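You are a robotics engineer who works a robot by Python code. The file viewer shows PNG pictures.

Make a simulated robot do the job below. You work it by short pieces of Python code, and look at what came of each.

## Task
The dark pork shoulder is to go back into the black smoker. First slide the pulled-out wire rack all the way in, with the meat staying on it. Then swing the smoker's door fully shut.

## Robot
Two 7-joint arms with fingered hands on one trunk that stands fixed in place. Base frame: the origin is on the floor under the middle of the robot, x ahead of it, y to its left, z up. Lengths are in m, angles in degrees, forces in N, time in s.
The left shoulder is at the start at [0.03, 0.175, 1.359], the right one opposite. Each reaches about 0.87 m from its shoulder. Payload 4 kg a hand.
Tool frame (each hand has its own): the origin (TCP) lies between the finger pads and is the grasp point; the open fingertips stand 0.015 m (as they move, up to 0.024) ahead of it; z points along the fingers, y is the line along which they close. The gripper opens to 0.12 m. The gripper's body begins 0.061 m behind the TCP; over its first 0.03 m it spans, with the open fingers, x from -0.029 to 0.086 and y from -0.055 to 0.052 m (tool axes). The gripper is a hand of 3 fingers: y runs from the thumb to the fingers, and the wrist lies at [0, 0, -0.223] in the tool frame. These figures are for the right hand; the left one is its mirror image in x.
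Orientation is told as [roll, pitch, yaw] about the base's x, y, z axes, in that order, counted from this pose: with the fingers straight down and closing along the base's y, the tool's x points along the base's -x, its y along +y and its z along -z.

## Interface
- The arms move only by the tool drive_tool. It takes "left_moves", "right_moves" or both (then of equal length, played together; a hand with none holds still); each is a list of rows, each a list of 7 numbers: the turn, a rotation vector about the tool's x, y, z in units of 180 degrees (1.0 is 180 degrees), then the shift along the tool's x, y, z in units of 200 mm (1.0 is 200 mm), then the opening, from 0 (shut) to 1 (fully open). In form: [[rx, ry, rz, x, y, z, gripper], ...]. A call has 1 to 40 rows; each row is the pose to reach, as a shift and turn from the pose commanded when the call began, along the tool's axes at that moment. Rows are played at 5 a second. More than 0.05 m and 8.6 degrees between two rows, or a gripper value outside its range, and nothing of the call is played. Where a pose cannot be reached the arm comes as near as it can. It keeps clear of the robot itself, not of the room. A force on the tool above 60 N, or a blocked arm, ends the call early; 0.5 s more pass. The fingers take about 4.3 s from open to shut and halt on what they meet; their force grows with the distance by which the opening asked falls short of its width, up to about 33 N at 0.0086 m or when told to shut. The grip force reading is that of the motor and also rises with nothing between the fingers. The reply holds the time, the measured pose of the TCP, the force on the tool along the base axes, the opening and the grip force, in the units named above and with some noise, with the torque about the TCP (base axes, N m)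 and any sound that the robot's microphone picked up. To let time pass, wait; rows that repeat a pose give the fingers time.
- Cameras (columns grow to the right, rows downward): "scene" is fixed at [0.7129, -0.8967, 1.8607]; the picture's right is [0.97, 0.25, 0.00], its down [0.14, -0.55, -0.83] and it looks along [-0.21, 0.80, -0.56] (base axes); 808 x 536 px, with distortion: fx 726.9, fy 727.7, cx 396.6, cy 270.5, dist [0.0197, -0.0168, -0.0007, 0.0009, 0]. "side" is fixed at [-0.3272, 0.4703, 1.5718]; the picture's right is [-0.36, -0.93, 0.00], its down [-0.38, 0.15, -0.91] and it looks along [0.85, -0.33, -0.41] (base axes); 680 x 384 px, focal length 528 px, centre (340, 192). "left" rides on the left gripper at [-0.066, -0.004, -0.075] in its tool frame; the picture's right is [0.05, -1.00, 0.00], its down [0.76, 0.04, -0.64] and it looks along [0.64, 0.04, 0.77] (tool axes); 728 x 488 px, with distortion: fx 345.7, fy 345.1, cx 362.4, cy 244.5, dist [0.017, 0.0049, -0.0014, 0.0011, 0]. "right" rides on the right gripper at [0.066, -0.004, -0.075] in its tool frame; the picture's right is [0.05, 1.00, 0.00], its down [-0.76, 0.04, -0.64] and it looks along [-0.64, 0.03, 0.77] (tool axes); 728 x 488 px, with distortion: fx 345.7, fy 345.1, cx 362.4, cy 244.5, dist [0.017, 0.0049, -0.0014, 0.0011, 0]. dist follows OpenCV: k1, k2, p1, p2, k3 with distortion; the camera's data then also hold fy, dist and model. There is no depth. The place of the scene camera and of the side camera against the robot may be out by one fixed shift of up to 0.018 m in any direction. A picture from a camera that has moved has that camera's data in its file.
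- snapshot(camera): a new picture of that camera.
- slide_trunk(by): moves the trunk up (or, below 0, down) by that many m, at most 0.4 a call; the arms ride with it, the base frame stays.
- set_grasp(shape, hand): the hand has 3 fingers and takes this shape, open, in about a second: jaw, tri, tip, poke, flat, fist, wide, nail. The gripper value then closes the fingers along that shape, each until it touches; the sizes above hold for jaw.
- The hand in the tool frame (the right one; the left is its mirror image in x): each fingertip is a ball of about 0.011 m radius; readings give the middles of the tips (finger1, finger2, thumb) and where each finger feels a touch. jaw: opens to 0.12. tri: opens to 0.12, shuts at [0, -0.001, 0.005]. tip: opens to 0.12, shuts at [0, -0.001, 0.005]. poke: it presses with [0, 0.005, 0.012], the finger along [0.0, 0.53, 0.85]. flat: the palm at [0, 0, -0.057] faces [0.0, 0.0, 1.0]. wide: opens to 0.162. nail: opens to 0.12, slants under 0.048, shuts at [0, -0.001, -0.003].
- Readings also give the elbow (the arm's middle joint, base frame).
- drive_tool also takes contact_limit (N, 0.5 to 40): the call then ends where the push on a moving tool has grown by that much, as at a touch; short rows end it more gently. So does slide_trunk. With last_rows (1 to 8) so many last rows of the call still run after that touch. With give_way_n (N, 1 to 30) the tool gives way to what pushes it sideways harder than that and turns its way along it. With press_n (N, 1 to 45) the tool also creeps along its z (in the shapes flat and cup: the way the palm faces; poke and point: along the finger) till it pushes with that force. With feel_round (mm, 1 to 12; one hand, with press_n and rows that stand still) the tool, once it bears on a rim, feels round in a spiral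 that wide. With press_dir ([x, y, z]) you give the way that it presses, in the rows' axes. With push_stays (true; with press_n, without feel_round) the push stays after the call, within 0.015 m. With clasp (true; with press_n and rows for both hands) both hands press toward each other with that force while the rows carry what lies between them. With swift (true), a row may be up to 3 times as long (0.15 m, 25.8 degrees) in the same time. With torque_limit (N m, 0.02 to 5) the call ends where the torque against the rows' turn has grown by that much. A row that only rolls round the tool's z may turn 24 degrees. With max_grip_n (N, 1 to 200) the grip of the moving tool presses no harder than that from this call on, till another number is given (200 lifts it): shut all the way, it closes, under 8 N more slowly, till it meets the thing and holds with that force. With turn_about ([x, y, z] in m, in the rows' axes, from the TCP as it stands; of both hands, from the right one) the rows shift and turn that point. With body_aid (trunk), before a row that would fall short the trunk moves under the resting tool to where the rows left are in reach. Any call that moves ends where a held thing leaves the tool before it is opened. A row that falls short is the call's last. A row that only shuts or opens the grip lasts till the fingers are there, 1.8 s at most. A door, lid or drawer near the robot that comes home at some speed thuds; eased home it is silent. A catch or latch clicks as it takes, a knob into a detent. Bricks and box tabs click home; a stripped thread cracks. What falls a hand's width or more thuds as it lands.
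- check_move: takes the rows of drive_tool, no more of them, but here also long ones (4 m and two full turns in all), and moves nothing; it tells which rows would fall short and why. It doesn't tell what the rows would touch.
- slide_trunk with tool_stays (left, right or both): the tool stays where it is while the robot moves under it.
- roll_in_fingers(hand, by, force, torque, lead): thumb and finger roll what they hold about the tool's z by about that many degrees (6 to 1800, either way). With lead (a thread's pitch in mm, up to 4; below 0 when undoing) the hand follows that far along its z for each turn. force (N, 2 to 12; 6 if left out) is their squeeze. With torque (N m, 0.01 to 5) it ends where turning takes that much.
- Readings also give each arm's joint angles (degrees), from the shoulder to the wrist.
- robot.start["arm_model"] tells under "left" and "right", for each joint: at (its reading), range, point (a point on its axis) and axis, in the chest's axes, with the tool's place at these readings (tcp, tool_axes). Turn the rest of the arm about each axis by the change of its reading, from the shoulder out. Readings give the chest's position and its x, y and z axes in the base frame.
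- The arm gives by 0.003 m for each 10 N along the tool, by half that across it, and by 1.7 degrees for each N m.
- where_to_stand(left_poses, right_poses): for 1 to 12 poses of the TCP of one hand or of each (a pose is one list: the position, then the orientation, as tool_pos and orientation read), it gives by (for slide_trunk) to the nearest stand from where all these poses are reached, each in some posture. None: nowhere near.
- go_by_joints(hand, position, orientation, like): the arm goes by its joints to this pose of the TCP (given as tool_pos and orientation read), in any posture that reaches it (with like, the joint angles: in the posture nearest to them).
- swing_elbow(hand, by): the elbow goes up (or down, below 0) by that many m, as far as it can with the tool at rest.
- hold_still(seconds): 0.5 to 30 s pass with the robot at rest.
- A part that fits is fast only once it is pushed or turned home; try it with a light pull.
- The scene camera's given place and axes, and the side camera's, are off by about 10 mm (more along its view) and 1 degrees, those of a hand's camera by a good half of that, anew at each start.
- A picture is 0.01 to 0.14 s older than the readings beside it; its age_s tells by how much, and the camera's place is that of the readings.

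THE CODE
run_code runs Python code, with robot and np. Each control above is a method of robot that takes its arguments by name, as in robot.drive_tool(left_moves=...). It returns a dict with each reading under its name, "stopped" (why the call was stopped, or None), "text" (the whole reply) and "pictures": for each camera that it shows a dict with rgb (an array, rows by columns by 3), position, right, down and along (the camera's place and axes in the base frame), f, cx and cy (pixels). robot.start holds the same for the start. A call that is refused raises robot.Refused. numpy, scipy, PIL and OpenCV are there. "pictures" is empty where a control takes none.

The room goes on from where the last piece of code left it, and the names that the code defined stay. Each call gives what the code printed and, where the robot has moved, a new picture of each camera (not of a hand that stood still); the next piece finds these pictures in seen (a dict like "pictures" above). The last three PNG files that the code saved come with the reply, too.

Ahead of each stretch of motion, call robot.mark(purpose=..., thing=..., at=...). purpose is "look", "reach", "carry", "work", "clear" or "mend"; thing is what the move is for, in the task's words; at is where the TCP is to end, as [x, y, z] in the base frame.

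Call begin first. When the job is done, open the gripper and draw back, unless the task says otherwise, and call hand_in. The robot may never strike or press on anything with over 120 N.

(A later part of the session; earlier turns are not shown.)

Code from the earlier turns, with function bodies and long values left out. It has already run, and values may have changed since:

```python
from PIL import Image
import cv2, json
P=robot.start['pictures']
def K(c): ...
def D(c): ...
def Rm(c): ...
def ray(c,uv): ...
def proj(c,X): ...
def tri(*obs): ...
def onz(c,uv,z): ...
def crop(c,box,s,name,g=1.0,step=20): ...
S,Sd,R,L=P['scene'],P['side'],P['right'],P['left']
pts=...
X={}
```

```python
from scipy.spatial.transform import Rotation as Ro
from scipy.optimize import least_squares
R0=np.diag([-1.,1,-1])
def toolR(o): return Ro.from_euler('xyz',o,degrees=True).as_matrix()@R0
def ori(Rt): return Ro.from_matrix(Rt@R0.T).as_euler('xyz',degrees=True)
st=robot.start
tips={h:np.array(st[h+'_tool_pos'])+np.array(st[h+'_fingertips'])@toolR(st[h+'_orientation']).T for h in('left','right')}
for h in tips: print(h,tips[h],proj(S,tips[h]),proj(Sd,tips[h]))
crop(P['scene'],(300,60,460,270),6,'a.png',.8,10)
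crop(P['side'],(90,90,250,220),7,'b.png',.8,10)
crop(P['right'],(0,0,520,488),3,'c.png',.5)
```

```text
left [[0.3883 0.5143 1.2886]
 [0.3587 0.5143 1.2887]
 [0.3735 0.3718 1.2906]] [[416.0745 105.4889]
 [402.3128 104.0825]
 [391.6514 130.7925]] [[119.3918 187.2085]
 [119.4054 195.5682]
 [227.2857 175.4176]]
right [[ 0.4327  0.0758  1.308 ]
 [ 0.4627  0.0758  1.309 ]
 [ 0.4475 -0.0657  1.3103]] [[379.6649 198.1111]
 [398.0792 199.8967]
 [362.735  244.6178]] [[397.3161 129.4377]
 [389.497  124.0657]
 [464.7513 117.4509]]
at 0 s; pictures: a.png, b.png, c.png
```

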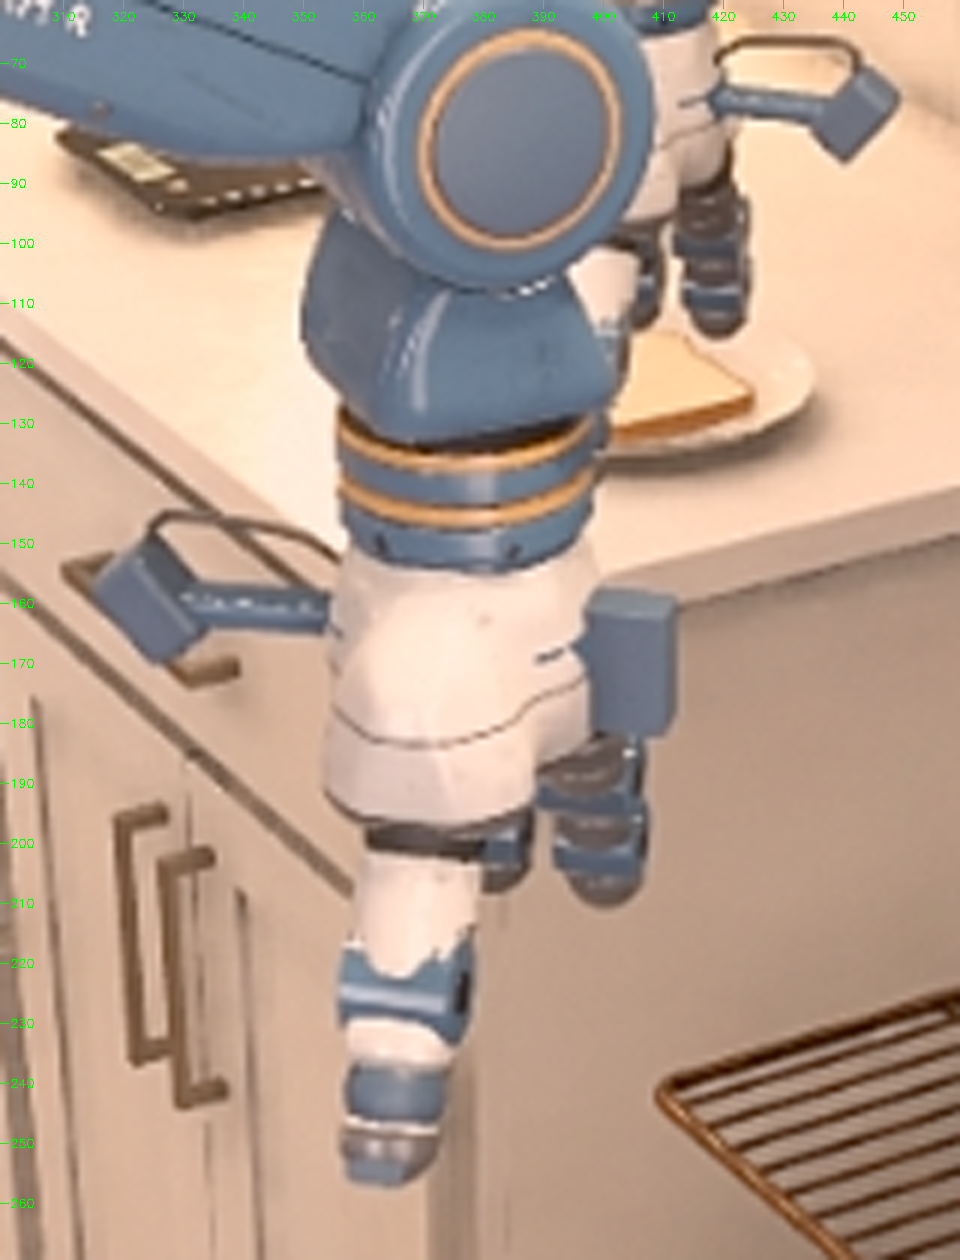

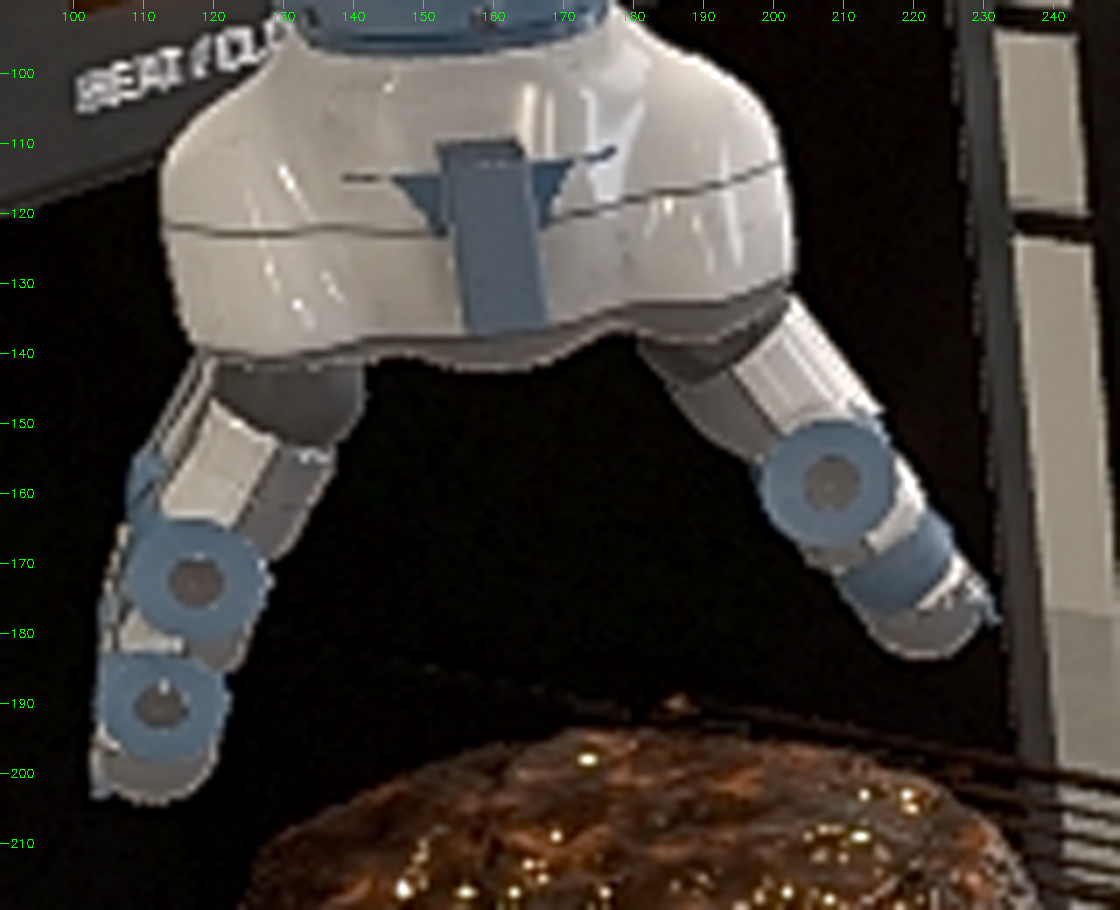

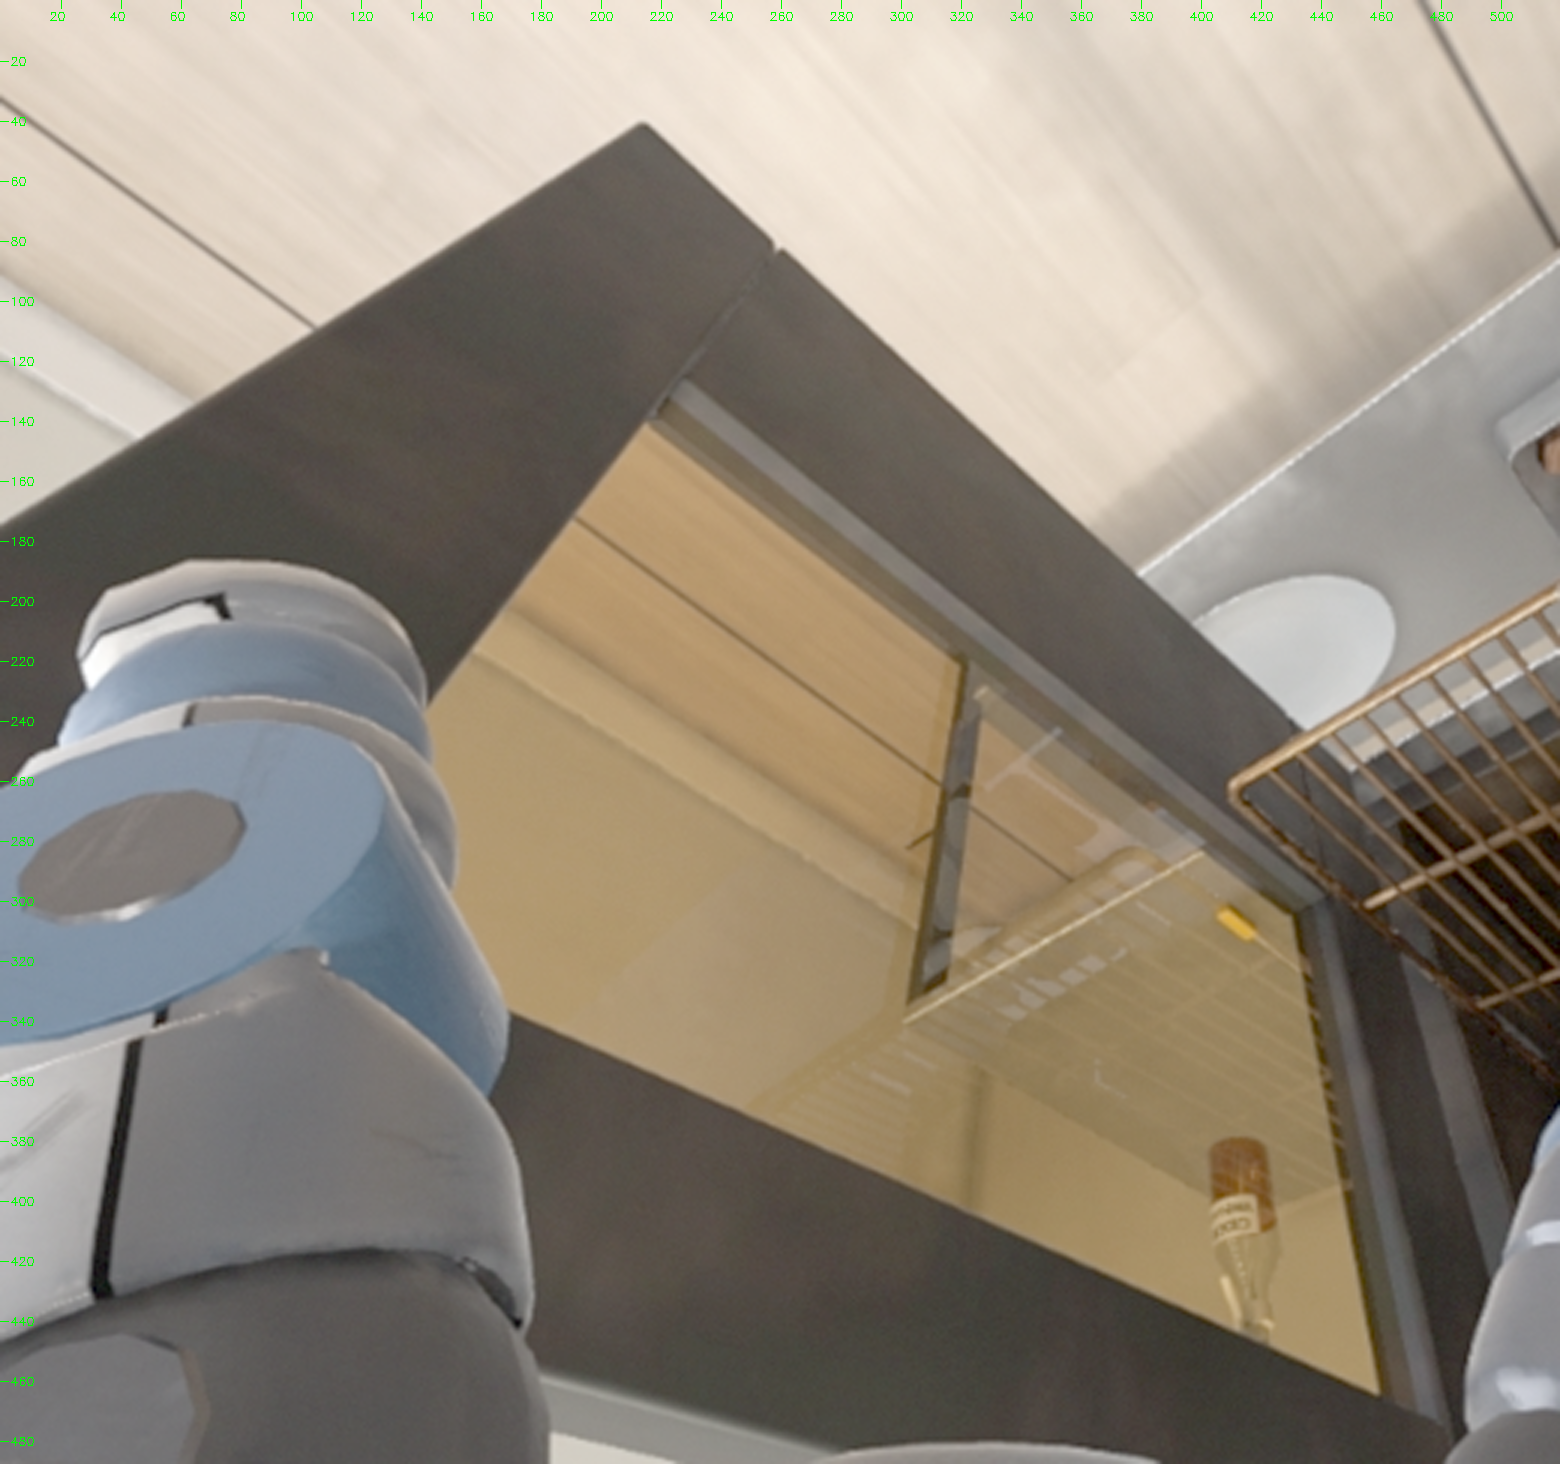

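```python
def adj(c,p):
    d=dict(c);Rr=Ro.from_rotvec(p[3:]).as_matrix()
    d['position']=np.array(c['position'])+p[:3]
    for k in('right','down','along'): d[k]=Rr@np.array(c[k])
    return d
m0=dict(ox=.572,oy=.285,psi=.79,zr=.988,w=.265,hl=.08,hh=.02,d1=.135,dp=.22,wp=.297,zt=1.424,zb=1.317,
        dx=.918,dy=.23,da=.79,dw=.59,dt=.03,dzt=1.31,dzb=.83,fs=.06,wzt=1.24,wzb=.95,hs=.56,ho=.05,hzt=1.22,hzb=1.0,hx=.94,hy=.21,h1=1.27,h2=1.2,h3=.93,h4=.86,df=.25,wi=.27)
names=list(m0)
def model(m):
    u=np.array([np.cos(m['psi']),np.sin(m['psi']),0]);v=np.array([-u[1],u[0],0]);O=np.array([m['ox'],m['oy'],0]);Z=np.array([0,0,1.])
    sm=lambda a,b,z:O+a*u+b*v+z*Z
    e=-np.array([np.cos(m['da']),np.sin(m['da']),0]);n=np.array([-e[1],e[0],0]) # n: outward
    dr=lambda s,t,z:np.array([m['dx'],m['dy'],0])+s*e+t*n+z*Z
    return sm,dr
def res(p,verbose=False):
    cs=[adj(c,p[6*i:6*i+6]) for i,c in enumerate((S,Sd,R,L))];s,d,r,l=cs
    m=dict(zip(names,p[24:]));sm,dr=model(m);g=lambda k:m[k]
    zr,w,hl,hh,d1,dp,wp,zt,zb,dw,dt,dzt,dzb,fs,wzt,wzb,hs,ho=[m[k] for k in 'zr w hl hh d1 dp wp zt zb dw dt dzt dzb fs wzt wzb hs ho'.split()]
    c=.004
    ob=[(sm(c,w-c,zr),[(s,(410.5,242)),(d,(174,354)),(l,(335,33))]),
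    (sm(c,-w+c,zr),[(s,(567,376)),(d,(319,217)),(r,(411,263))]),
    (sm(0,hl,zr+hh),[(s,(452,272.5)),(d,(242,284)),(r,(674,114))]),
    (sm(0,-hl,zr+hh),[(d,(285,243)),(r,(524,200))]),
    (sm(0,hl,zr),[(s,(451,278)),(d,(240.5,292)),(r,(661,112))]),
    (sm(0,-hl,zr),[(s,(500,322)),(d,(285,250)),(r,(520,196))]),
    (sm(d1,w,zr-.003),[(s,(457,227)),(d,(113,334))]),(sm(2*d1,w,zr-.003),[(s,(504,213)),(d,(54,315))]),
    (sm(d1,-w,zr-.003),[(d,(273,208)),(r,(454,301))]),(sm(2*d1,-w,zr-.003),[(r,(491,335))]),
    (sm(3*d1-c,w-c,zr),[(s,(545,199))]),(sm(3*d1-c,-w+c,zr),[(d,(187,190))]),
    (sm(dp,wp,zt),[(s,(492,30))]),(sm(dp,-wp,zt),[(s,(729,124)),(d,(238,23))]),
    (sm(dp,wp,zb),[(s,(488,79)),(d,(6,146))]),(sm(dp,-wp,zb),[(s,(712,186)),(d,(240.5,71))]),
    (dr(0,0,dzt),[(s,(696,189)),(d,(242,76.5))]),(dr(0,dt,dzt),[(s,(710,195))]),
    (dr(fs,0,dzt),[(s,(663,201)),(d,(271,78))]),(dr(fs,dt,dzt),[(s,(677,208))]),
    (dr(dw-fs,0,dzt),[(s,(427,291))]),(dr(dw-fs,dt,dzt),[(s,(439,300))]),
    (dr(dw,0,dzt),[(s,(374,310))]),(dr(dw,dt,dzt),[(s,(386,320))]),
    (dr(dw,0,dzb),[(r,(214,39))]),(dr(dw-fs,0,dzb),[(r,(258,82))]),
    (dr(0,dt,dzb),[(s,(649,428))]),(dr(fs,dt,dzb),[(s,(622,442))]),(dr(fs,0,dzb),[(d,(281,267))]),
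    (dr(fs,0,wzt),[(d,(273,105)),(r,(481,474))]),(dr(fs,dt,wzt),[(s,(667,246))]),(dr(dw-fs,dt,wzt),[(s,(438,339))]),
    (dr(fs,dt,wzb),[(s,(636,376))]),(dr(dw-fs,0,wzb),[(r,(228,125))]),(dr(fs,0,wzb),[(r,(443,298))]),
    (dr(hs,dt,m['hzt']),[(s,(411,380))]),(dr(hs,dt,m['hzb']),[(s,(410,506))]),
    (dr(hs,dt+ho,m['hzt']),[(s,(434,401))]),(dr(hs,dt+ho,m['hzb']),[(s,(430,531))]),
    ([m['hx'],m['hy'],m['h1']],[(s,(709,221))]),([m['hx'],m['hy'],m['h2']],[(s,(698.5,260))]),
    ([m['hx'],m['hy'],m['h3']],[(s,(667,380))]),([m['hx'],m['hy'],m['h4']],[(s,(659,409))]),
    (tips['right'][0],[(s,(381.5,201.5)),(d,(393,127.5))]),(tips['right'][1],[(s,(400,203.5)),(d,(384.5,122.5))]),(tips['right'][2],[(s,(364.5,249))]),
    (tips['left'][0],[(s,(419,110))]),(tips['left'][1],[(s,(405,109)),(d,(112,196))]),(tips['left'][2],[(d,(222,175.5))])]
    out=[]
    for Xw,o in ob:
        for cam,uv in o:
            e=proj(cam,Xw)[0]-uv;out+=list(e)
            if verbose and np.abs(e).max()>1.5: print(uv,e)
    # vertical edges of the opening
    for Xw,cam,uv in[(sm(m['df'],m['wi'],1),s,(497,180)),(sm(m['df'],m['wi'],1),d,(42,274)),(sm(m['df'],m['wi'],1),d,(71,380)),(sm(m['df'],wp,1),s,(491,180)),(sm(m['df'],-wp,1),d,(238,170)),(sm(m['df'],-m['wi'],1),d,(232,170))]:
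        o,dd=ray(cam,uv);nn=np.cross(dd,[0,0,1]);nn/=np.linalg.norm(nn);out.append((Xw-o)@nn/.003)
    out+=list((np.array([m['hx'],m['hy']])-dr(0,dt,0)[:2])/.02)
    for i in range(4):
        k=1 if i<2 else .55
        out+=list(p[6*i:6*i+3]/(.012 if i<2 else .004));out+=list(p[6*i+3:6*i+6]/(.012*k))
    return np.array(out)
sol=least_squares(res,np.r_[np.zeros(24),[m0[k] for k in names]],loss='soft_l1',x_scale=.01)
res(sol.x,True)
m=dict(zip(names,sol.x[24:]));sd=np.sqrt(np.diag(np.linalg.inv(sol.jac.T@sol.jac)))[24:]
print({k:(round(v,4),round(s_,4)) for (k,v),s_ in zip(m.items(),sd)});print(sol.x[:24].reshape(4,6))
sm,dr=model(m);camfix={k:sol.x[6*i:6*i+6] for i,k in enumerate(('scene','side','right','left'))}
print('psi',np.degrees(m['psi']),'door',np.degrees(m['da']))
print('free edge',dr(m['dw'],0,m['dzt']),dr(m['dw'],m['dt'],m['dzt']),'handle',dr(m['hs'],m['dt']+m['ho'],m['hzt']), 'outer hinge corner',dr(0,m['dt'],1), 'panel corner',sm(m['dp'],-m['wp'],1))
```

```text
(174, 354) [ 2.0834 -1.0546]
(567, 376) [-2.1442 -0.5184]
(674, 114) [-0.2685  1.7391]
(524, 200) [0.153  2.6463]
(451, 278) [1.7891 2.2849]
(661, 112) [ 1.279  -2.4001]
(504, 213) [-1.612 -0.34 ]
(649, 428) [ 0.3586 -1.5095]
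(667, 246) [ 0.8388 -1.8041]
{'ox': (np.float64(0.5651), np.float64(0.0017)), 'oy': (np.float64(0.2803), np.float64(0.0016)), 'psi': (np.float64(0.7843), np.float64(0.0038)), 'zr': (np.float64(0.9978), np.float64(0.002)), 'w': (np.float64(0.265), np.float64(0.0014)), 'hl': (np.float64(0.0818), np.float64(0.0008)), 'hh': (np.float64(0.0183), np.float64(0.0016)), 'd1': (np.float64(0.1335), np.float64(0.001)), 'dp': (np.float64(0.2214), np.float64(0.002)), 'wp': (np.float64(0.2977), np.float64(0.0015)), 'zt': (np.float64(1.4275), np.float64(0.0019)), 'zb': (np.float64(1.3232), np.float64(0.0016)), 'dx': (np.float64(0.9103), np.float64(0.003)), 'dy': (np.float64(0.2283), np.float64(0.0026)), 'da': (np.float64(0.8207), np.float64(0.0043)), 'dw': (np.float64(0.5966), np.float64(0.0035)), 'dt': (np.float64(0.0263), np.float64(0.0012)), 'dzt': (np.float64(1.3151), np.float64(0.0015)), 'dzb': (np.float64(0.8087), np.float64(0.0036)), 'fs': (np.float64(0.0781), np.float64(0.0011)), 'wzt': (np.float64(1.2515), np.float64(0.0019)), 'wzb': (np.float64(0.9779), np.float64(0.0029)), 'hs': (np.float64(0.5586), np.float64(0.0033)), 'ho': (np.float64(0.0516), np.float64(0.0019)), 'hzt': (np.float64(1.2029), np.float64(0.0032)), 'hzb': (np.float64(0.947), np.float64(0.0041)), 'hx': (np.float64(0.9377), np.float64(0.005)), 'hy': (np.float64(0.2089), np.float64(0.02)), 'h1': (np.float64(1.2709), np.float64(0.0106)), 'h2': (np.float64(1.197), np.float64(0.012)), 'h3': (np.float64(0.9331), np.float64(0.0168)), 'h4': (np.float64(0.8592), np.float64(0.0182)), 'df': (np.float64(0.2526), np.float64(0.0026)), 'wi': (np.float64(0.276), np.float64(0.0025))}
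[[ 0.0026 -0.0016 -0.0088  0.0115  0.0071  0.0032]
 [ 0.0062 -0.002  -0.0022  0.0008  0.0023 -0.0097]
 [ 0.003   0.0004 -0.0005  0.0006 -0.0147  0.002 ]
 [-0.0016 -0.0002  0.0002 -0.0001  0.0015  0.0001]]
psi 44.93554480604599 door 47.021661964765045
free edge [ 0.5036 -0.2082  1.3151] [ 0.5228 -0.2261  1.3151] handle [ 0.5865 -0.2334  1.2029] outer hinge corner [0.9295 0.2104 1.    ] panel corner [0.9321 0.226  1.    ]
at 0 s; pictures: none, as the robot has not moved
```

```python
U=np.array([np.cos(m['psi']),np.sin(m['psi']),0]);V=np.array([-U[1],U[0],0]);Z=np.array([0,0,1.])
HINGE=sm(.22,-.309,0);print(HINGE)
def HR(yaw,down,roll=0): # hand pointing along yaw, pitched down, camera on top (left hand)
    return toolR([0,-(90-down),yaw])@Ro.from_euler('z',roll,degrees=True).as_matrix()
def rows(p0,Rt0,poses):
    out=[]
    for p,Rt,g in poses:
        out.append(list(Ro.from_matrix(Rt0.T@Rt).as_rotvec()/np.pi)+list(Rt0.T@(np.array(p)-p0)/.2)+[float(g)])
    return [[float(x) for x in r] for r in out]
def doorpt(a,s,t,z): # a: degrees swung from the open pose
    return HINGE+Ro.from_euler('z',-a,degrees=True).apply(dr(s,t,z)-HINGE)
TH=np.array([0,-.042,.009])
def doorpose(a,yaw,down,off=0,z=1.27,ins=.035):
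    Rt=HR(yaw,down);return doorpt(a,m['dw']-ins,m['dt']+.011+off,z)-Rt@TH,Rt
am=st['arm_model']
def fk(h,q,chest):
    a=am[h];Rr=np.eye(3);t=np.zeros(3);pts=[]
    for i in range(7):
        p=np.array(a['point'][i]);pts.append(Rr@p+t+chest)
        Ri=Ro.from_rotvec(np.array(a['axis'][i])*np.radians(q[i]-a['at'][i])).as_matrix()
        t=t+Rr@(p-Ri@p);Rr=Rr@Ri
    return Rr@np.array(a['tcp'])+t+chest,Rr@np.array(a['tool_axes']).T,np.array(pts)
def ik(h,p,Rt,q0,chest):
    rg=np.array(am[h]['range'])
    def f(q):
        pp,RR,_=fk(h,q,chest);return np.r_[(pp-p)*1000,Ro.from_matrix(RR@Rt.T).as_rotvec()*300,(q-q0)*.02]
    s=least_squares(f,np.clip(q0,rg[:,0]+.1,rg[:,1]-.1),bounds=(rg[:,0],rg[:,1]));return s.x,np.linalg.norm(s.fun[:6])
dz=-.18;chest=np.array(st['chest position'])+[0,0,dz]
path=[(sm(-.06,.12,1.07),HR(20,55)),(sm(-.06,0,1.01),HR(40,20)),(sm(.1,0,1.01),HR(40,20)),(sm(.29,0,1.01),HR(40,20)),(sm(.1,0,1.06),HR(40,20)),
 (np.array([.5,.05,1.2]),HR(35,20)),(np.array([.45,-.15,1.27]),HR(30,15)),doorpose(0,33,10,.017,ins=-.04),doorpose(0,35,10,.017)]
for a,y,d in[(0,35,10),(10,42,18),(20,50,26),(30,56,33),(40,60,38),(50,60,40),(60,58,38),(70,54,32),(80,50,22),(92,45,10)]: path.append(doorpose(a,y,d))
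q=np.array(st['left_joint angles'])
for p,Rt in path:
    q,e=ik('left',p,Rt,q,chest);pp=fk('left',q,chest)[2];print(p.round(3),q.round(0),round(e,1),'elbow',pp[3].round(2),'sw',np.linalg.norm(pp[5]-pp[1]).round(3))
pl,Rl=np.array(st['left_tool_pos']),toolR(st['left_orientation']);pr,Rr_=np.array(st['right_tool_pos']),toolR(st['right_orientation'])
lm=rows(pl,Rl,[(p-[0,0,dz],Rt,.5) for p,Rt in path])
rp=[([.35,-.2,1.31],toolR([0,0,-20]),1)]+[([.2,-.58,1.31],toolR([0,0,-60]),1)]*(len(path)-1)
print(robot.check_move(left_moves=lm,right_moves=rows(pr,Rr_,rp))['text'])
```

```text
[0.9391 0.217  0.    ]
[0.438 0.323 1.07 ] [-49.  20. -71. 135.   7.  -3.  83.] 0.0 elbow [0.14 0.22 1.49] sw 0.314
[0.523 0.238 1.01 ] [-52.  69. -52. 127.  55. -42. 103.] 0.0 elbow [ 0.25 -0.01  1.35] sw 0.352
[0.636 0.351 1.01 ] [-30.  70. -56. 103.  41. -33. 101.] 0.0 elbow [0.32 0.08 1.32] sw 0.457
[0.77  0.485 1.01 ] [ -1.  80. -60.  49.  78.  -9.  60.] 0.1 elbow [0.36 0.21 1.21] sw 0.613
[0.636 0.351 1.06 ] [-27.  55. -47. 105.  46. -37.  82.] 0.0 elbow [0.3  0.13 1.38] sw 0.449
[0.5  0.05 1.2 ] [-61.  36. -25. 117.  92. -66.  44.] 0.0 elbow [0.15 0.08 1.48] sw 0.398
[ 0.45 -0.15  1.27] [-73.  50. -15.  87. 105. -83.  28.] 0.0 elbow [ 0.12 -0.01  1.44] sw 0.513
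[ 0.486 -0.244  1.272] [-69.  74. -15.  46. 106. -92.  12.] 0.0 elbow [ 0.16 -0.09  1.34] sw 0.617
[ 0.536 -0.19   1.272] [-65.  70. -17.  54. 104. -86.  15.] 0.0 elbow [ 0.18 -0.07  1.36] sw 0.604
[ 0.523 -0.179  1.272] [-66.  66. -17.  61. 104. -86.  19.] 0.0 elbow [ 0.17 -0.06  1.38] sw 0.587
[ 0.452 -0.109  1.273] [-70.  51. -16.  83. 112. -90.  27.] 0.0 elbow [ 0.14 -0.01  1.44] sw 0.527
[ 0.395 -0.03   1.274] [-71.  37. -16.  99. 120. -92.  33.] 0.0 elbow [0.11 0.06 1.48] sw 0.47
[0.355 0.058 1.275] [-71.  21. -18. 114. 123. -92.  36.] 0.0 elbow [0.09 0.14 1.51] sw 0.411
[0.332 0.153 1.276] [-68.   5. -21. 125. 121. -92.  34.] 0.0 elbow [0.07 0.24 1.51] sw 0.36
[0.327 0.253 1.276] [-63. -11. -25. 132. 112. -92.  25.] 0.0 elbow [0.03 0.32 1.48] sw 0.326
[0.339 0.354 1.276] [-56. -23. -32. 134.  98. -86.  12.] 0.0 elbow [-0.01  0.37  1.45] sw 0.319
[0.37  0.451 1.275] [-52. -28. -45. 130.  80. -73.   2.] 0.0 elbow [-0.03  0.39  1.42] sw 0.336
[0.416 0.542 1.273] [-59. -30. -66. 122.  59. -59.   3.] 0.0 elbow [-0.02  0.42  1.41] sw 0.373
[0.492 0.639 1.272] [-81. -45. -86. 103.  34. -49.  -2.] 0.0 elbow [0.03 0.48 1.32] sw 0.454
every row is in reach
left fingertips at the last pose, as now bent (base frame): [[0.447, 0.695, 1.465], [0.444, 0.691, 1.435], [0.545, 0.59, 1.451]]
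right fingertips at the last pose, as now bent (base frame): [[0.252, -0.533, 1.305], [0.267, -0.559, 1.305], [0.137, -0.617, 1.307]]
at 0 s; pictures: scene, side
```

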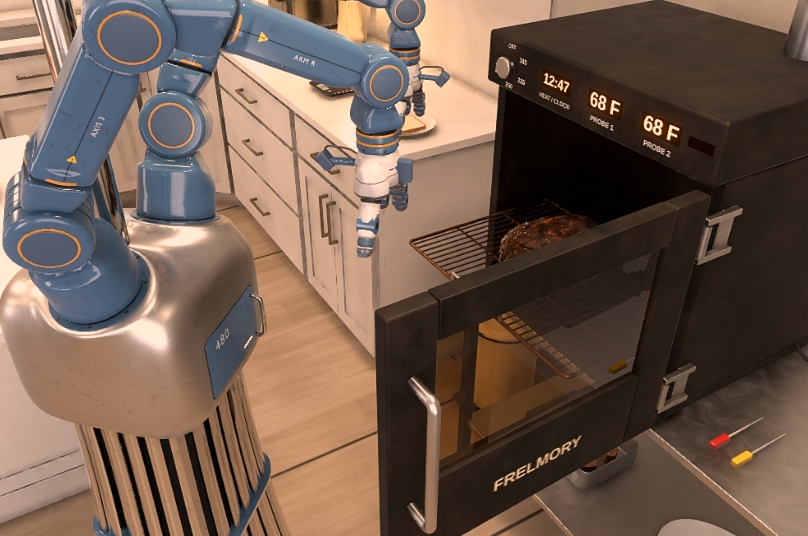

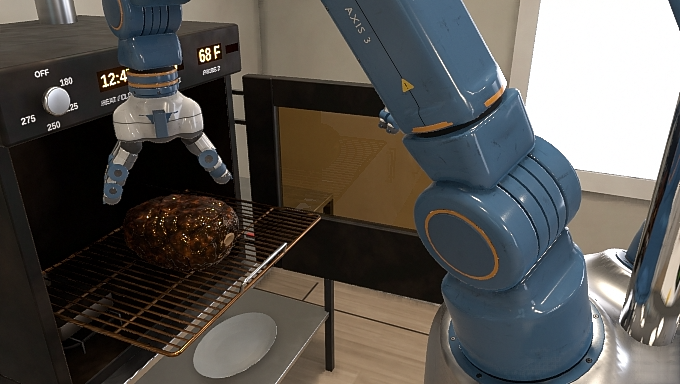

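```python
from scipy.spatial.transform import Slerp
from scipy.interpolate import CubicSpline
print('wall base',onz(R,(30,110),0),onz(R,(200,225),0))
def ease(n):
    t=np.arange(1,n+1)/n;return 3*t**2-2*t**3
def slerp(Ra,Rb,s): return Slerp([0,1],Ro.from_matrix([Ra,Rb]))(np.clip(s,0,1)).as_matrix()
def cur(r,h): return np.array(r[h+'_tool_pos']),toolR(r[h+'_orientation'])
pre=sm(-.065,0,1.005);Rpush=HR(43,15)
robot.mark(purpose='reach',thing='wire rack',at=pre.tolist())
r=robot.slide_trunk(by=-.18);print(r['stopped'],r['left_tool_pos'],r['right_tool_pos'])
pl,Rl=cur(r,'left');pr,Rr_=cur(r,'right')
n=24;ss=ease(n)
lp=[(pl+(pre-pl)*s-U*.025*np.sin(np.pi*s),slerp(Rl,Rpush,s),max(0,1-(i+1)/21)) for i,s in enumerate(ss)]
park=np.array([.2,-.58,pr[2]])
rp=[(pr+(park-pr)*s,slerp(Rr_,toolR([0,0,-40]),s),1) for s in ss]
lm,rm=rows(pl,Rl,lp),rows(pr,Rr_,rp)
c=robot.check_move(left_moves=lm,right_moves=rm)['text'];print(c)
if c.startswith('every row'):
    r=robot.drive_tool(left_moves=lm,right_moves=rm);print(r['text'])
```

```text
wall base [ 0.9317 -1.2662  0.    ] [ 1.4599 -0.7532  0.    ]
None [0.3738, 0.4433, 1.1142] [0.4487, 0.0043, 1.1345]
every row is in reach
left fingertips at the last pose, as now bent (base frame): [[0.477, 0.292, 1.018], [0.472, 0.287, 0.989], [0.571, 0.183, 1.004]]
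right fingertips at the last pose, as now bent (base frame): [[0.231, -0.516, 1.128], [0.254, -0.535, 1.128], [0.152, -0.634, 1.13]]
time: 9.6
left_tool_pos: [0.5203, 0.2337, 1.0052]
left_orientation: [-0.3, -75.1, 43.6]
left_ft_force: [0.7, 0.2, 0.3]
left_ft_torque: [0.0, -0.01, 0.0]
left_grip_width: 0.0
left_gripper_force: 15.6
left_shape: jaw
left_fingertips: [[-0.0182, 0.0004, 0.0033], [0.0182, 0.0009, 0.0031], [0.0001, -0.0044, 0.0014]]
left_joint angles: [-68.4, 103.0, -71.2, 124.4, 45.9, -15.9, 140.2]
left_elbow: [0.1787, -0.1231, 1.1983]
right_tool_pos: [0.1989, -0.5797, 1.1327]
right_orientation: [0.1, 0.1, -40.0]
right_ft_force: [0.5, -0.2, -0.2]
right_ft_torque: [0.0, 0.02, -0.02]
right_grip_width: 0.1199
right_gripper_force: 0.1
right_shape: jaw
right_fingertips: [[0.015, 0.0699, 0.0056], [-0.015, 0.0699, 0.0046], [0.0002, -0.0716, 0.0033]]
right_joint angles: [15.3, 4.3, -49.8, 98.6, -5.9, 60.7, -112.4]
right_elbow: [0.0692, -0.3256, 1.4731]
left joints allow a turn about the tool's z of: [70.0, -130.0]
right joints allow a turn about the tool's z of: [330.0, -60.0]
trunk travel left (down, up): [-0.241, 0.299]
chest position: [0.0007, 0.0007, 1.1808]
chest axes: [[1.0, -0.0001, -0.0003], [0.0001, 1.0, 0.0001], [0.0003, -0.0001, 1.0]]
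at 10 s; pictures: scene, right, left, side
```

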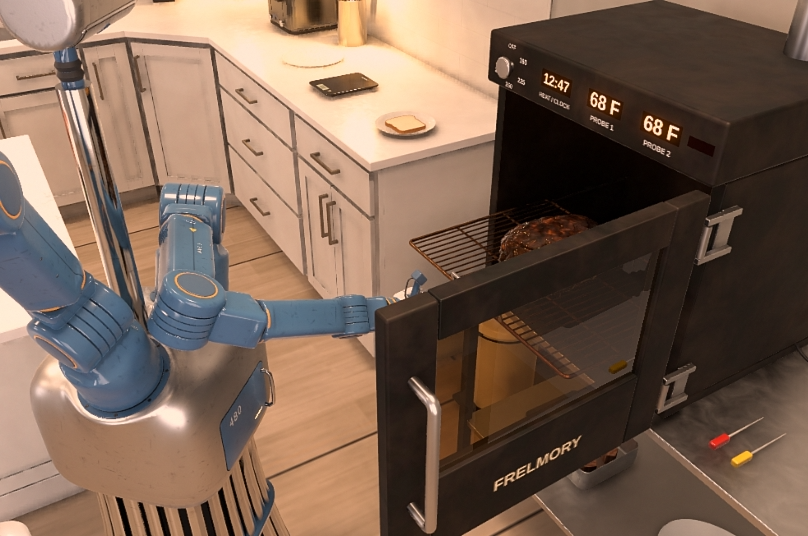

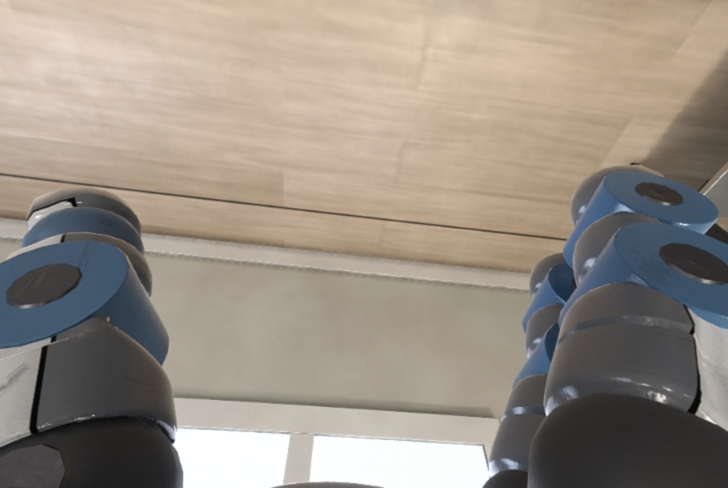

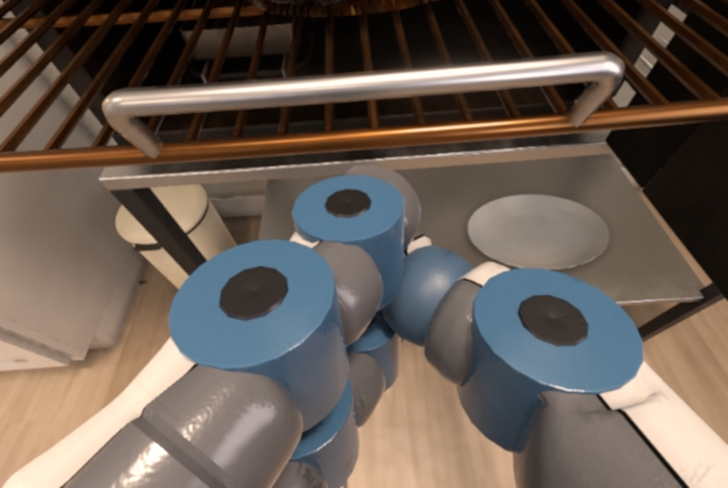

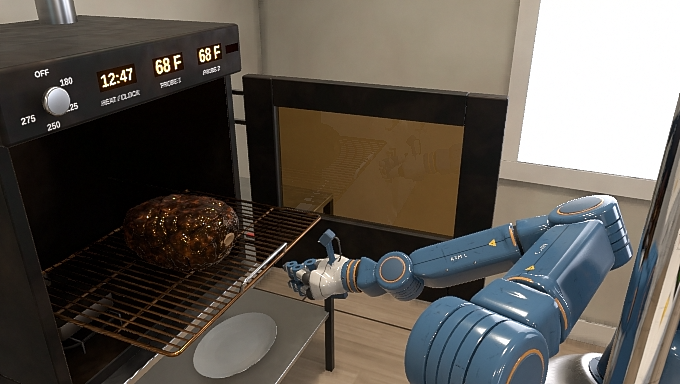

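```python
L1=seen['left'];Sd1=adj(seen['side'],camfix['side']);S1=adj(seen['scene'],camfix['scene']);R1=adj(R,camfix['right'])
print(proj(L1,[sm(0,m['hl'],m['zr']),sm(0,-m['hl'],m['zr']),sm(0,m['hl'],m['zr']+m['hh']),sm(0,-m['hl'],m['zr']+m['hh'])]))
def tosm(X): d=np.array(X)-sm(0,0,0);return np.array([d@U,d@V,d[2]])
for o in([(L1,(153,152)),(R1,(661,112)),(Sd1,(240.5,292))],[(L1,(578,121)),(R1,(520,196)),(Sd1,(285,250))],[(L1,(114,104)),(R1,(674,114)),(Sd1,(242,284))],[(L1,(612,66)),(R1,(524,200)),(Sd1,(285,243))]):
    x,e=tri(*o);print(tosm(x),np.array(e))
print('door free top',proj(Sd1,[dr(m['dw'],0,m['dzt']),dr(m['dw'],m['dt'],m['dzt'])]),tri((Sd1,(508,99)),(S1,(374,310))),dr(m['dw'],0,m['dzt']))
p,Rt=cur(r,'left');print([tosm(p+Rt@np.array(t)) for t in r['left_fingertips']])
crop(seen['side'],(200,60,540,330),4,'a.png',.6)
```

```text
[[157.7947 143.2132]
 [555.9285 114.5489]
 [130.7112 102.528 ]
 [577.281   69.4594]]
[0.0002 0.0819 0.9977] [0.0041 0.0025 0.002 ]
[-0.0032 -0.0839  1.0008] [0.0052 0.0032 0.0021]
[-0.0045  0.0828  1.019 ] [0.0015 0.0015 0.0005]
[-0.0071 -0.0821  1.0209] [0.0052 0.0022 0.0039]
door free top [[506.975   98.4551]
 [508.2441  95.4304]] (array([ 0.5026, -0.2092,  1.3145]), [0.0006452188688959064, 0.0006452188688958374]) [ 0.5036 -0.2082  1.3151]
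[array([-0.0568, -0.0011,  1.0219]), array([-0.0664, -0.0004,  0.9868]), array([-0.0635, -0.0058,  1.0047])]
at 10 s; pictures: a.png
```

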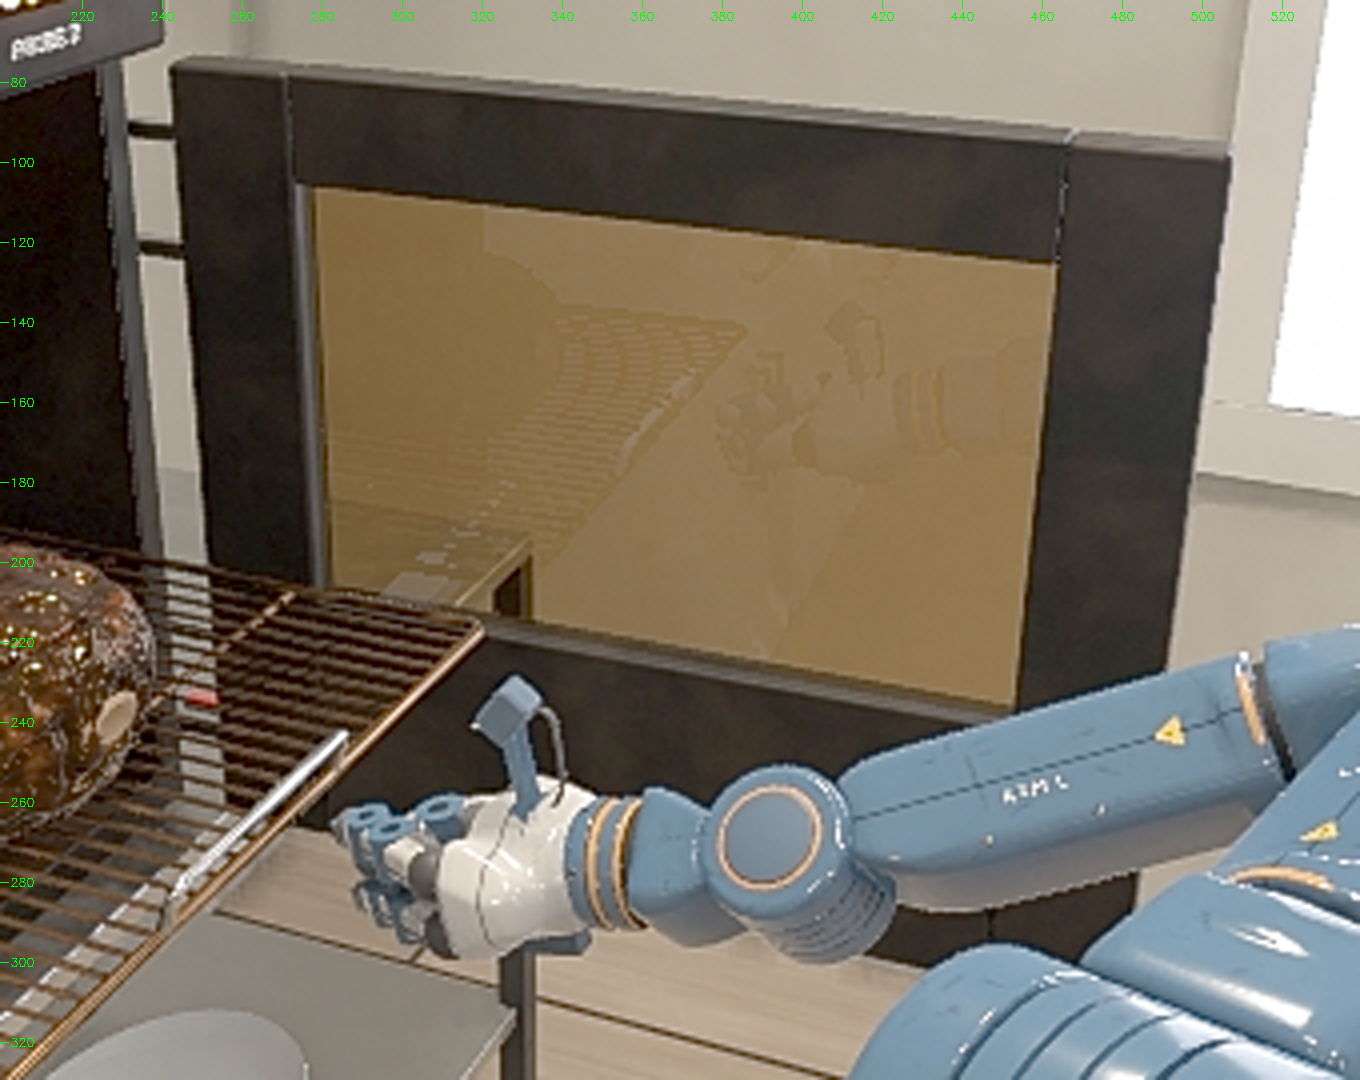

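```python
end=sm(.30,0,1.003)
pl,Rl=cur(r,'left')
n=30
lm=rows(pl,Rl,[(pl+(end-pl)*(i+1)/n,Rl,0) for i in range(n)])
c=robot.check_move(left_moves=lm)['text'];print(c)
if c.startswith('every row'):
    robot.mark(purpose='work',thing='wire rack',at=sm(.26,0,1.003).tolist())
    r=robot.drive_tool(left_moves=lm,contact_limit=24);print(r['text']);print(tosm(r['left_tool_pos']))
```

```text
every row is in reach
left fingertips at the last pose, as now bent (base frame): [[0.782, 0.5, 1.017], [0.776, 0.494, 0.984], [0.785, 0.488, 1.001]]
time: 25.1
left_tool_pos: [0.7339, 0.4495, 1.0035]
left_orientation: [-0.7, -75.6, 43.8]
left_ft_force: [-7.2, -6.4, 1.1]
left_ft_torque: [0.18, -0.13, 0.07]
left_grip_width: 0.0
left_gripper_force: 3.2
left_shape: jaw
left_fingertips: [[-0.0164, 0.0018, 0.004], [0.0159, 0.0041, 0.0052], [-0.0002, -0.0089, 0.0035]]
left_touch: [[-0.0217, 0.0042, 0.0142], -, -]
left_joint angles: [-15.7, 96.9, -88.2, 66.3, 39.2, -7.1, 131.8]
left_elbow: [0.3594, 0.1108, 1.1562]
right_tool_pos: [0.1966, -0.5798, 1.1334]
right_orientation: [0.2, 0.1, -40.0]
right_ft_force: [0.5, -0.5, -0.5]
right_ft_torque: [0.0, -0.03, 0.02]
right_grip_width: 0.1199
right_gripper_force: 0.1
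right_shape: jaw
right_fingertips: [[0.015, 0.0699, 0.0056], [-0.015, 0.0699, 0.0046], [0.0002, -0.0716, 0.0033]]
right_joint angles: [15.2, 4.1, -49.8, 98.5, -6.1, 60.9, -112.2]
right_elbow: [0.067, -0.3238, 1.4753]
left joints allow a turn about the tool's z of: [360.0, -210.0]
trunk travel left (down, up): [-0.239, 0.301]
chest position: [-0.0003, -0.0011, 1.178]
chest axes: [[1.0, 0.0, 0.0012], [0.0, 1.0, 0.0009], [-0.0012, -0.0009, 1.0]]
heard: thud
stopped in row 27 (left hand): the force on the tool changed by as much as was asked; the commanded pose now lies on the row's line, as far along as the tool got
[0.2389 0.0006 1.0035]
at 25 s; pictures: scene, left, side
```

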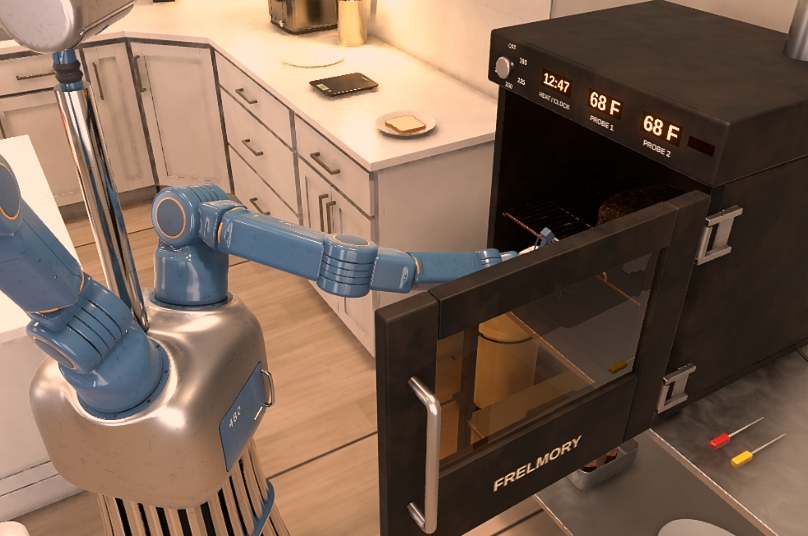

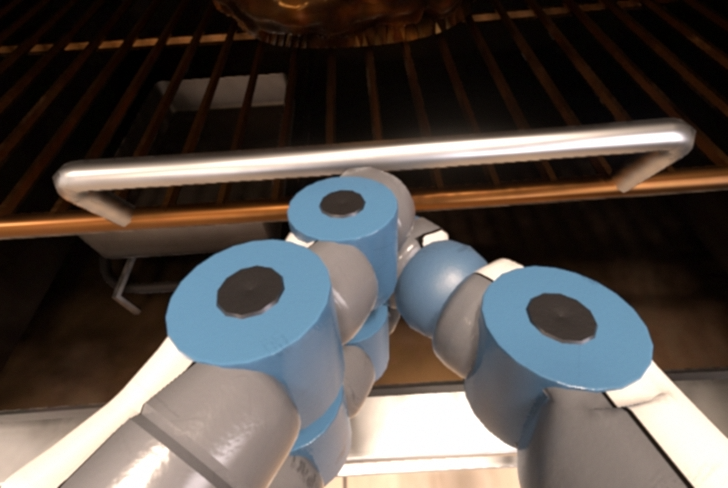

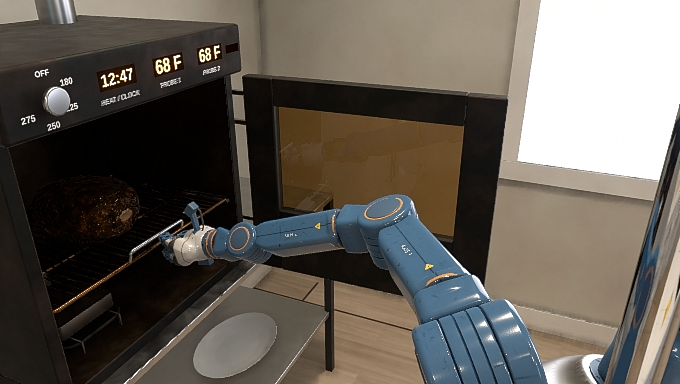

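```python
crop(seen['side'],(0,150,280,350),5,'a.png',.5)
crop(seen['scene'],(470,160,700,340),6,'b.png',.5)
print(tosm(tri((Sd1,(53,312)),(S1,(503,214)))[0]),tosm(tri((Sd1,(227,199)),(S1,(638,304)))[0]))
def spline(pts,n):
    pts=np.array(pts);d=np.r_[0,np.cumsum(np.linalg.norm(np.diff(pts,axis=0),axis=1))];cs=CubicSpline(d/d[-1],pts,bc_type='natural')
    t=np.linspace(0,1,400);L_=np.r_[0,np.cumsum(np.linalg.norm(np.diff(cs(t),axis=0),axis=1))]
    return cs(np.interp(ease(n)*L_[-1],L_,t)),L_[-1]
pl,Rl=cur(r,'left')
pd_,Rd=doorpose(0,33,10,.017,ins=-.045)
n=32
pp,Ln=spline([pl,sm(.12,0,1.025),sm(-.15,-.08,1.16),sm(-.36,-.2,1.255),pd_],n);print(Ln,tosm(pd_),tosm(dr(m['dw'],0,1)))
lp=[(p,slerp(Rl,Rd,s),np.clip((i-5)/14,0,1)*.54) for i,(p,s) in enumerate(zip(pp,ease(n)))]
for p,Rt,g in lp[1::2]: print(tosm(p),tosm(p+Rt@TH))
lm=rows(pl,Rl,lp)
print(robot.check_move(left_moves=lm)['text'])
sw=[(0,35,10),(10,42,18),(20,50,26),(30,56,33),(40,60,38),(50,60,40),(60,58,38),(70,54,32),(80,50,22),(93,45,10)]
print(robot.check_move(left_moves=rows(pl,Rl,lp[1::2]+[(*doorpose(*s),.54) for s in sw]))['text'])
```

```text
[0.2695 0.2628 0.9949] [ 0.2274 -0.2035  1.0291]
0.8351707453462708 [-0.4316 -0.3153  1.2716] [-0.3886 -0.3023  1.    ]
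[0.2296 0.0008 1.0048] [ 0.237  -0.0414  1.0027]
[0.2034 0.0015 1.0085] [ 0.2105 -0.0408  1.0065]
[0.1628 0.0018 1.0153] [ 0.1695 -0.0405  1.0133]
[ 0.1109 -0.0008  1.0276] [ 0.1171 -0.0433  1.0256]
[ 0.0522 -0.0101  1.0489] [ 0.0579 -0.0527  1.047 ]
[-0.0094 -0.0268  1.079 ] [-0.0043 -0.0694  1.0771]
[-0.072  -0.0491  1.1146] [-0.0676 -0.0918  1.1128]
[-0.1356 -0.0743  1.1519] [-0.1319 -0.117   1.1501]
[-0.2003 -0.0999  1.1868] [-0.1973 -0.1427  1.1851]
[-0.2633 -0.1283  1.217 ] [-0.2609 -0.1712  1.2153]
[-0.3197 -0.1631  1.2407] [-0.318  -0.206   1.2391]
[-0.3643 -0.205   1.2563] [-0.3631 -0.2479  1.2547]
[-0.3948 -0.248   1.2644] [-0.3941 -0.2909  1.2628]
[-0.415  -0.2836  1.2686] [-0.4147 -0.3265  1.267 ]
[-0.4273 -0.307   1.2708] [-0.4273 -0.3499  1.2692]
[-0.4316 -0.3153  1.2716] [-0.4316 -0.3582  1.27  ]
every row is in reach
left fingertips at the last pose, as now bent (base frame): [[0.491, -0.238, 1.293], [0.486, -0.239, 1.26], [0.494, -0.25, 1.276]]
every row is in reach
left fingertips at the last pose, as now bent (base frame): [[0.509, 0.657, 1.287], [0.504, 0.655, 1.254], [0.514, 0.646, 1.27]]
at 27 s; pictures: scene, side, a.png, b.png
```

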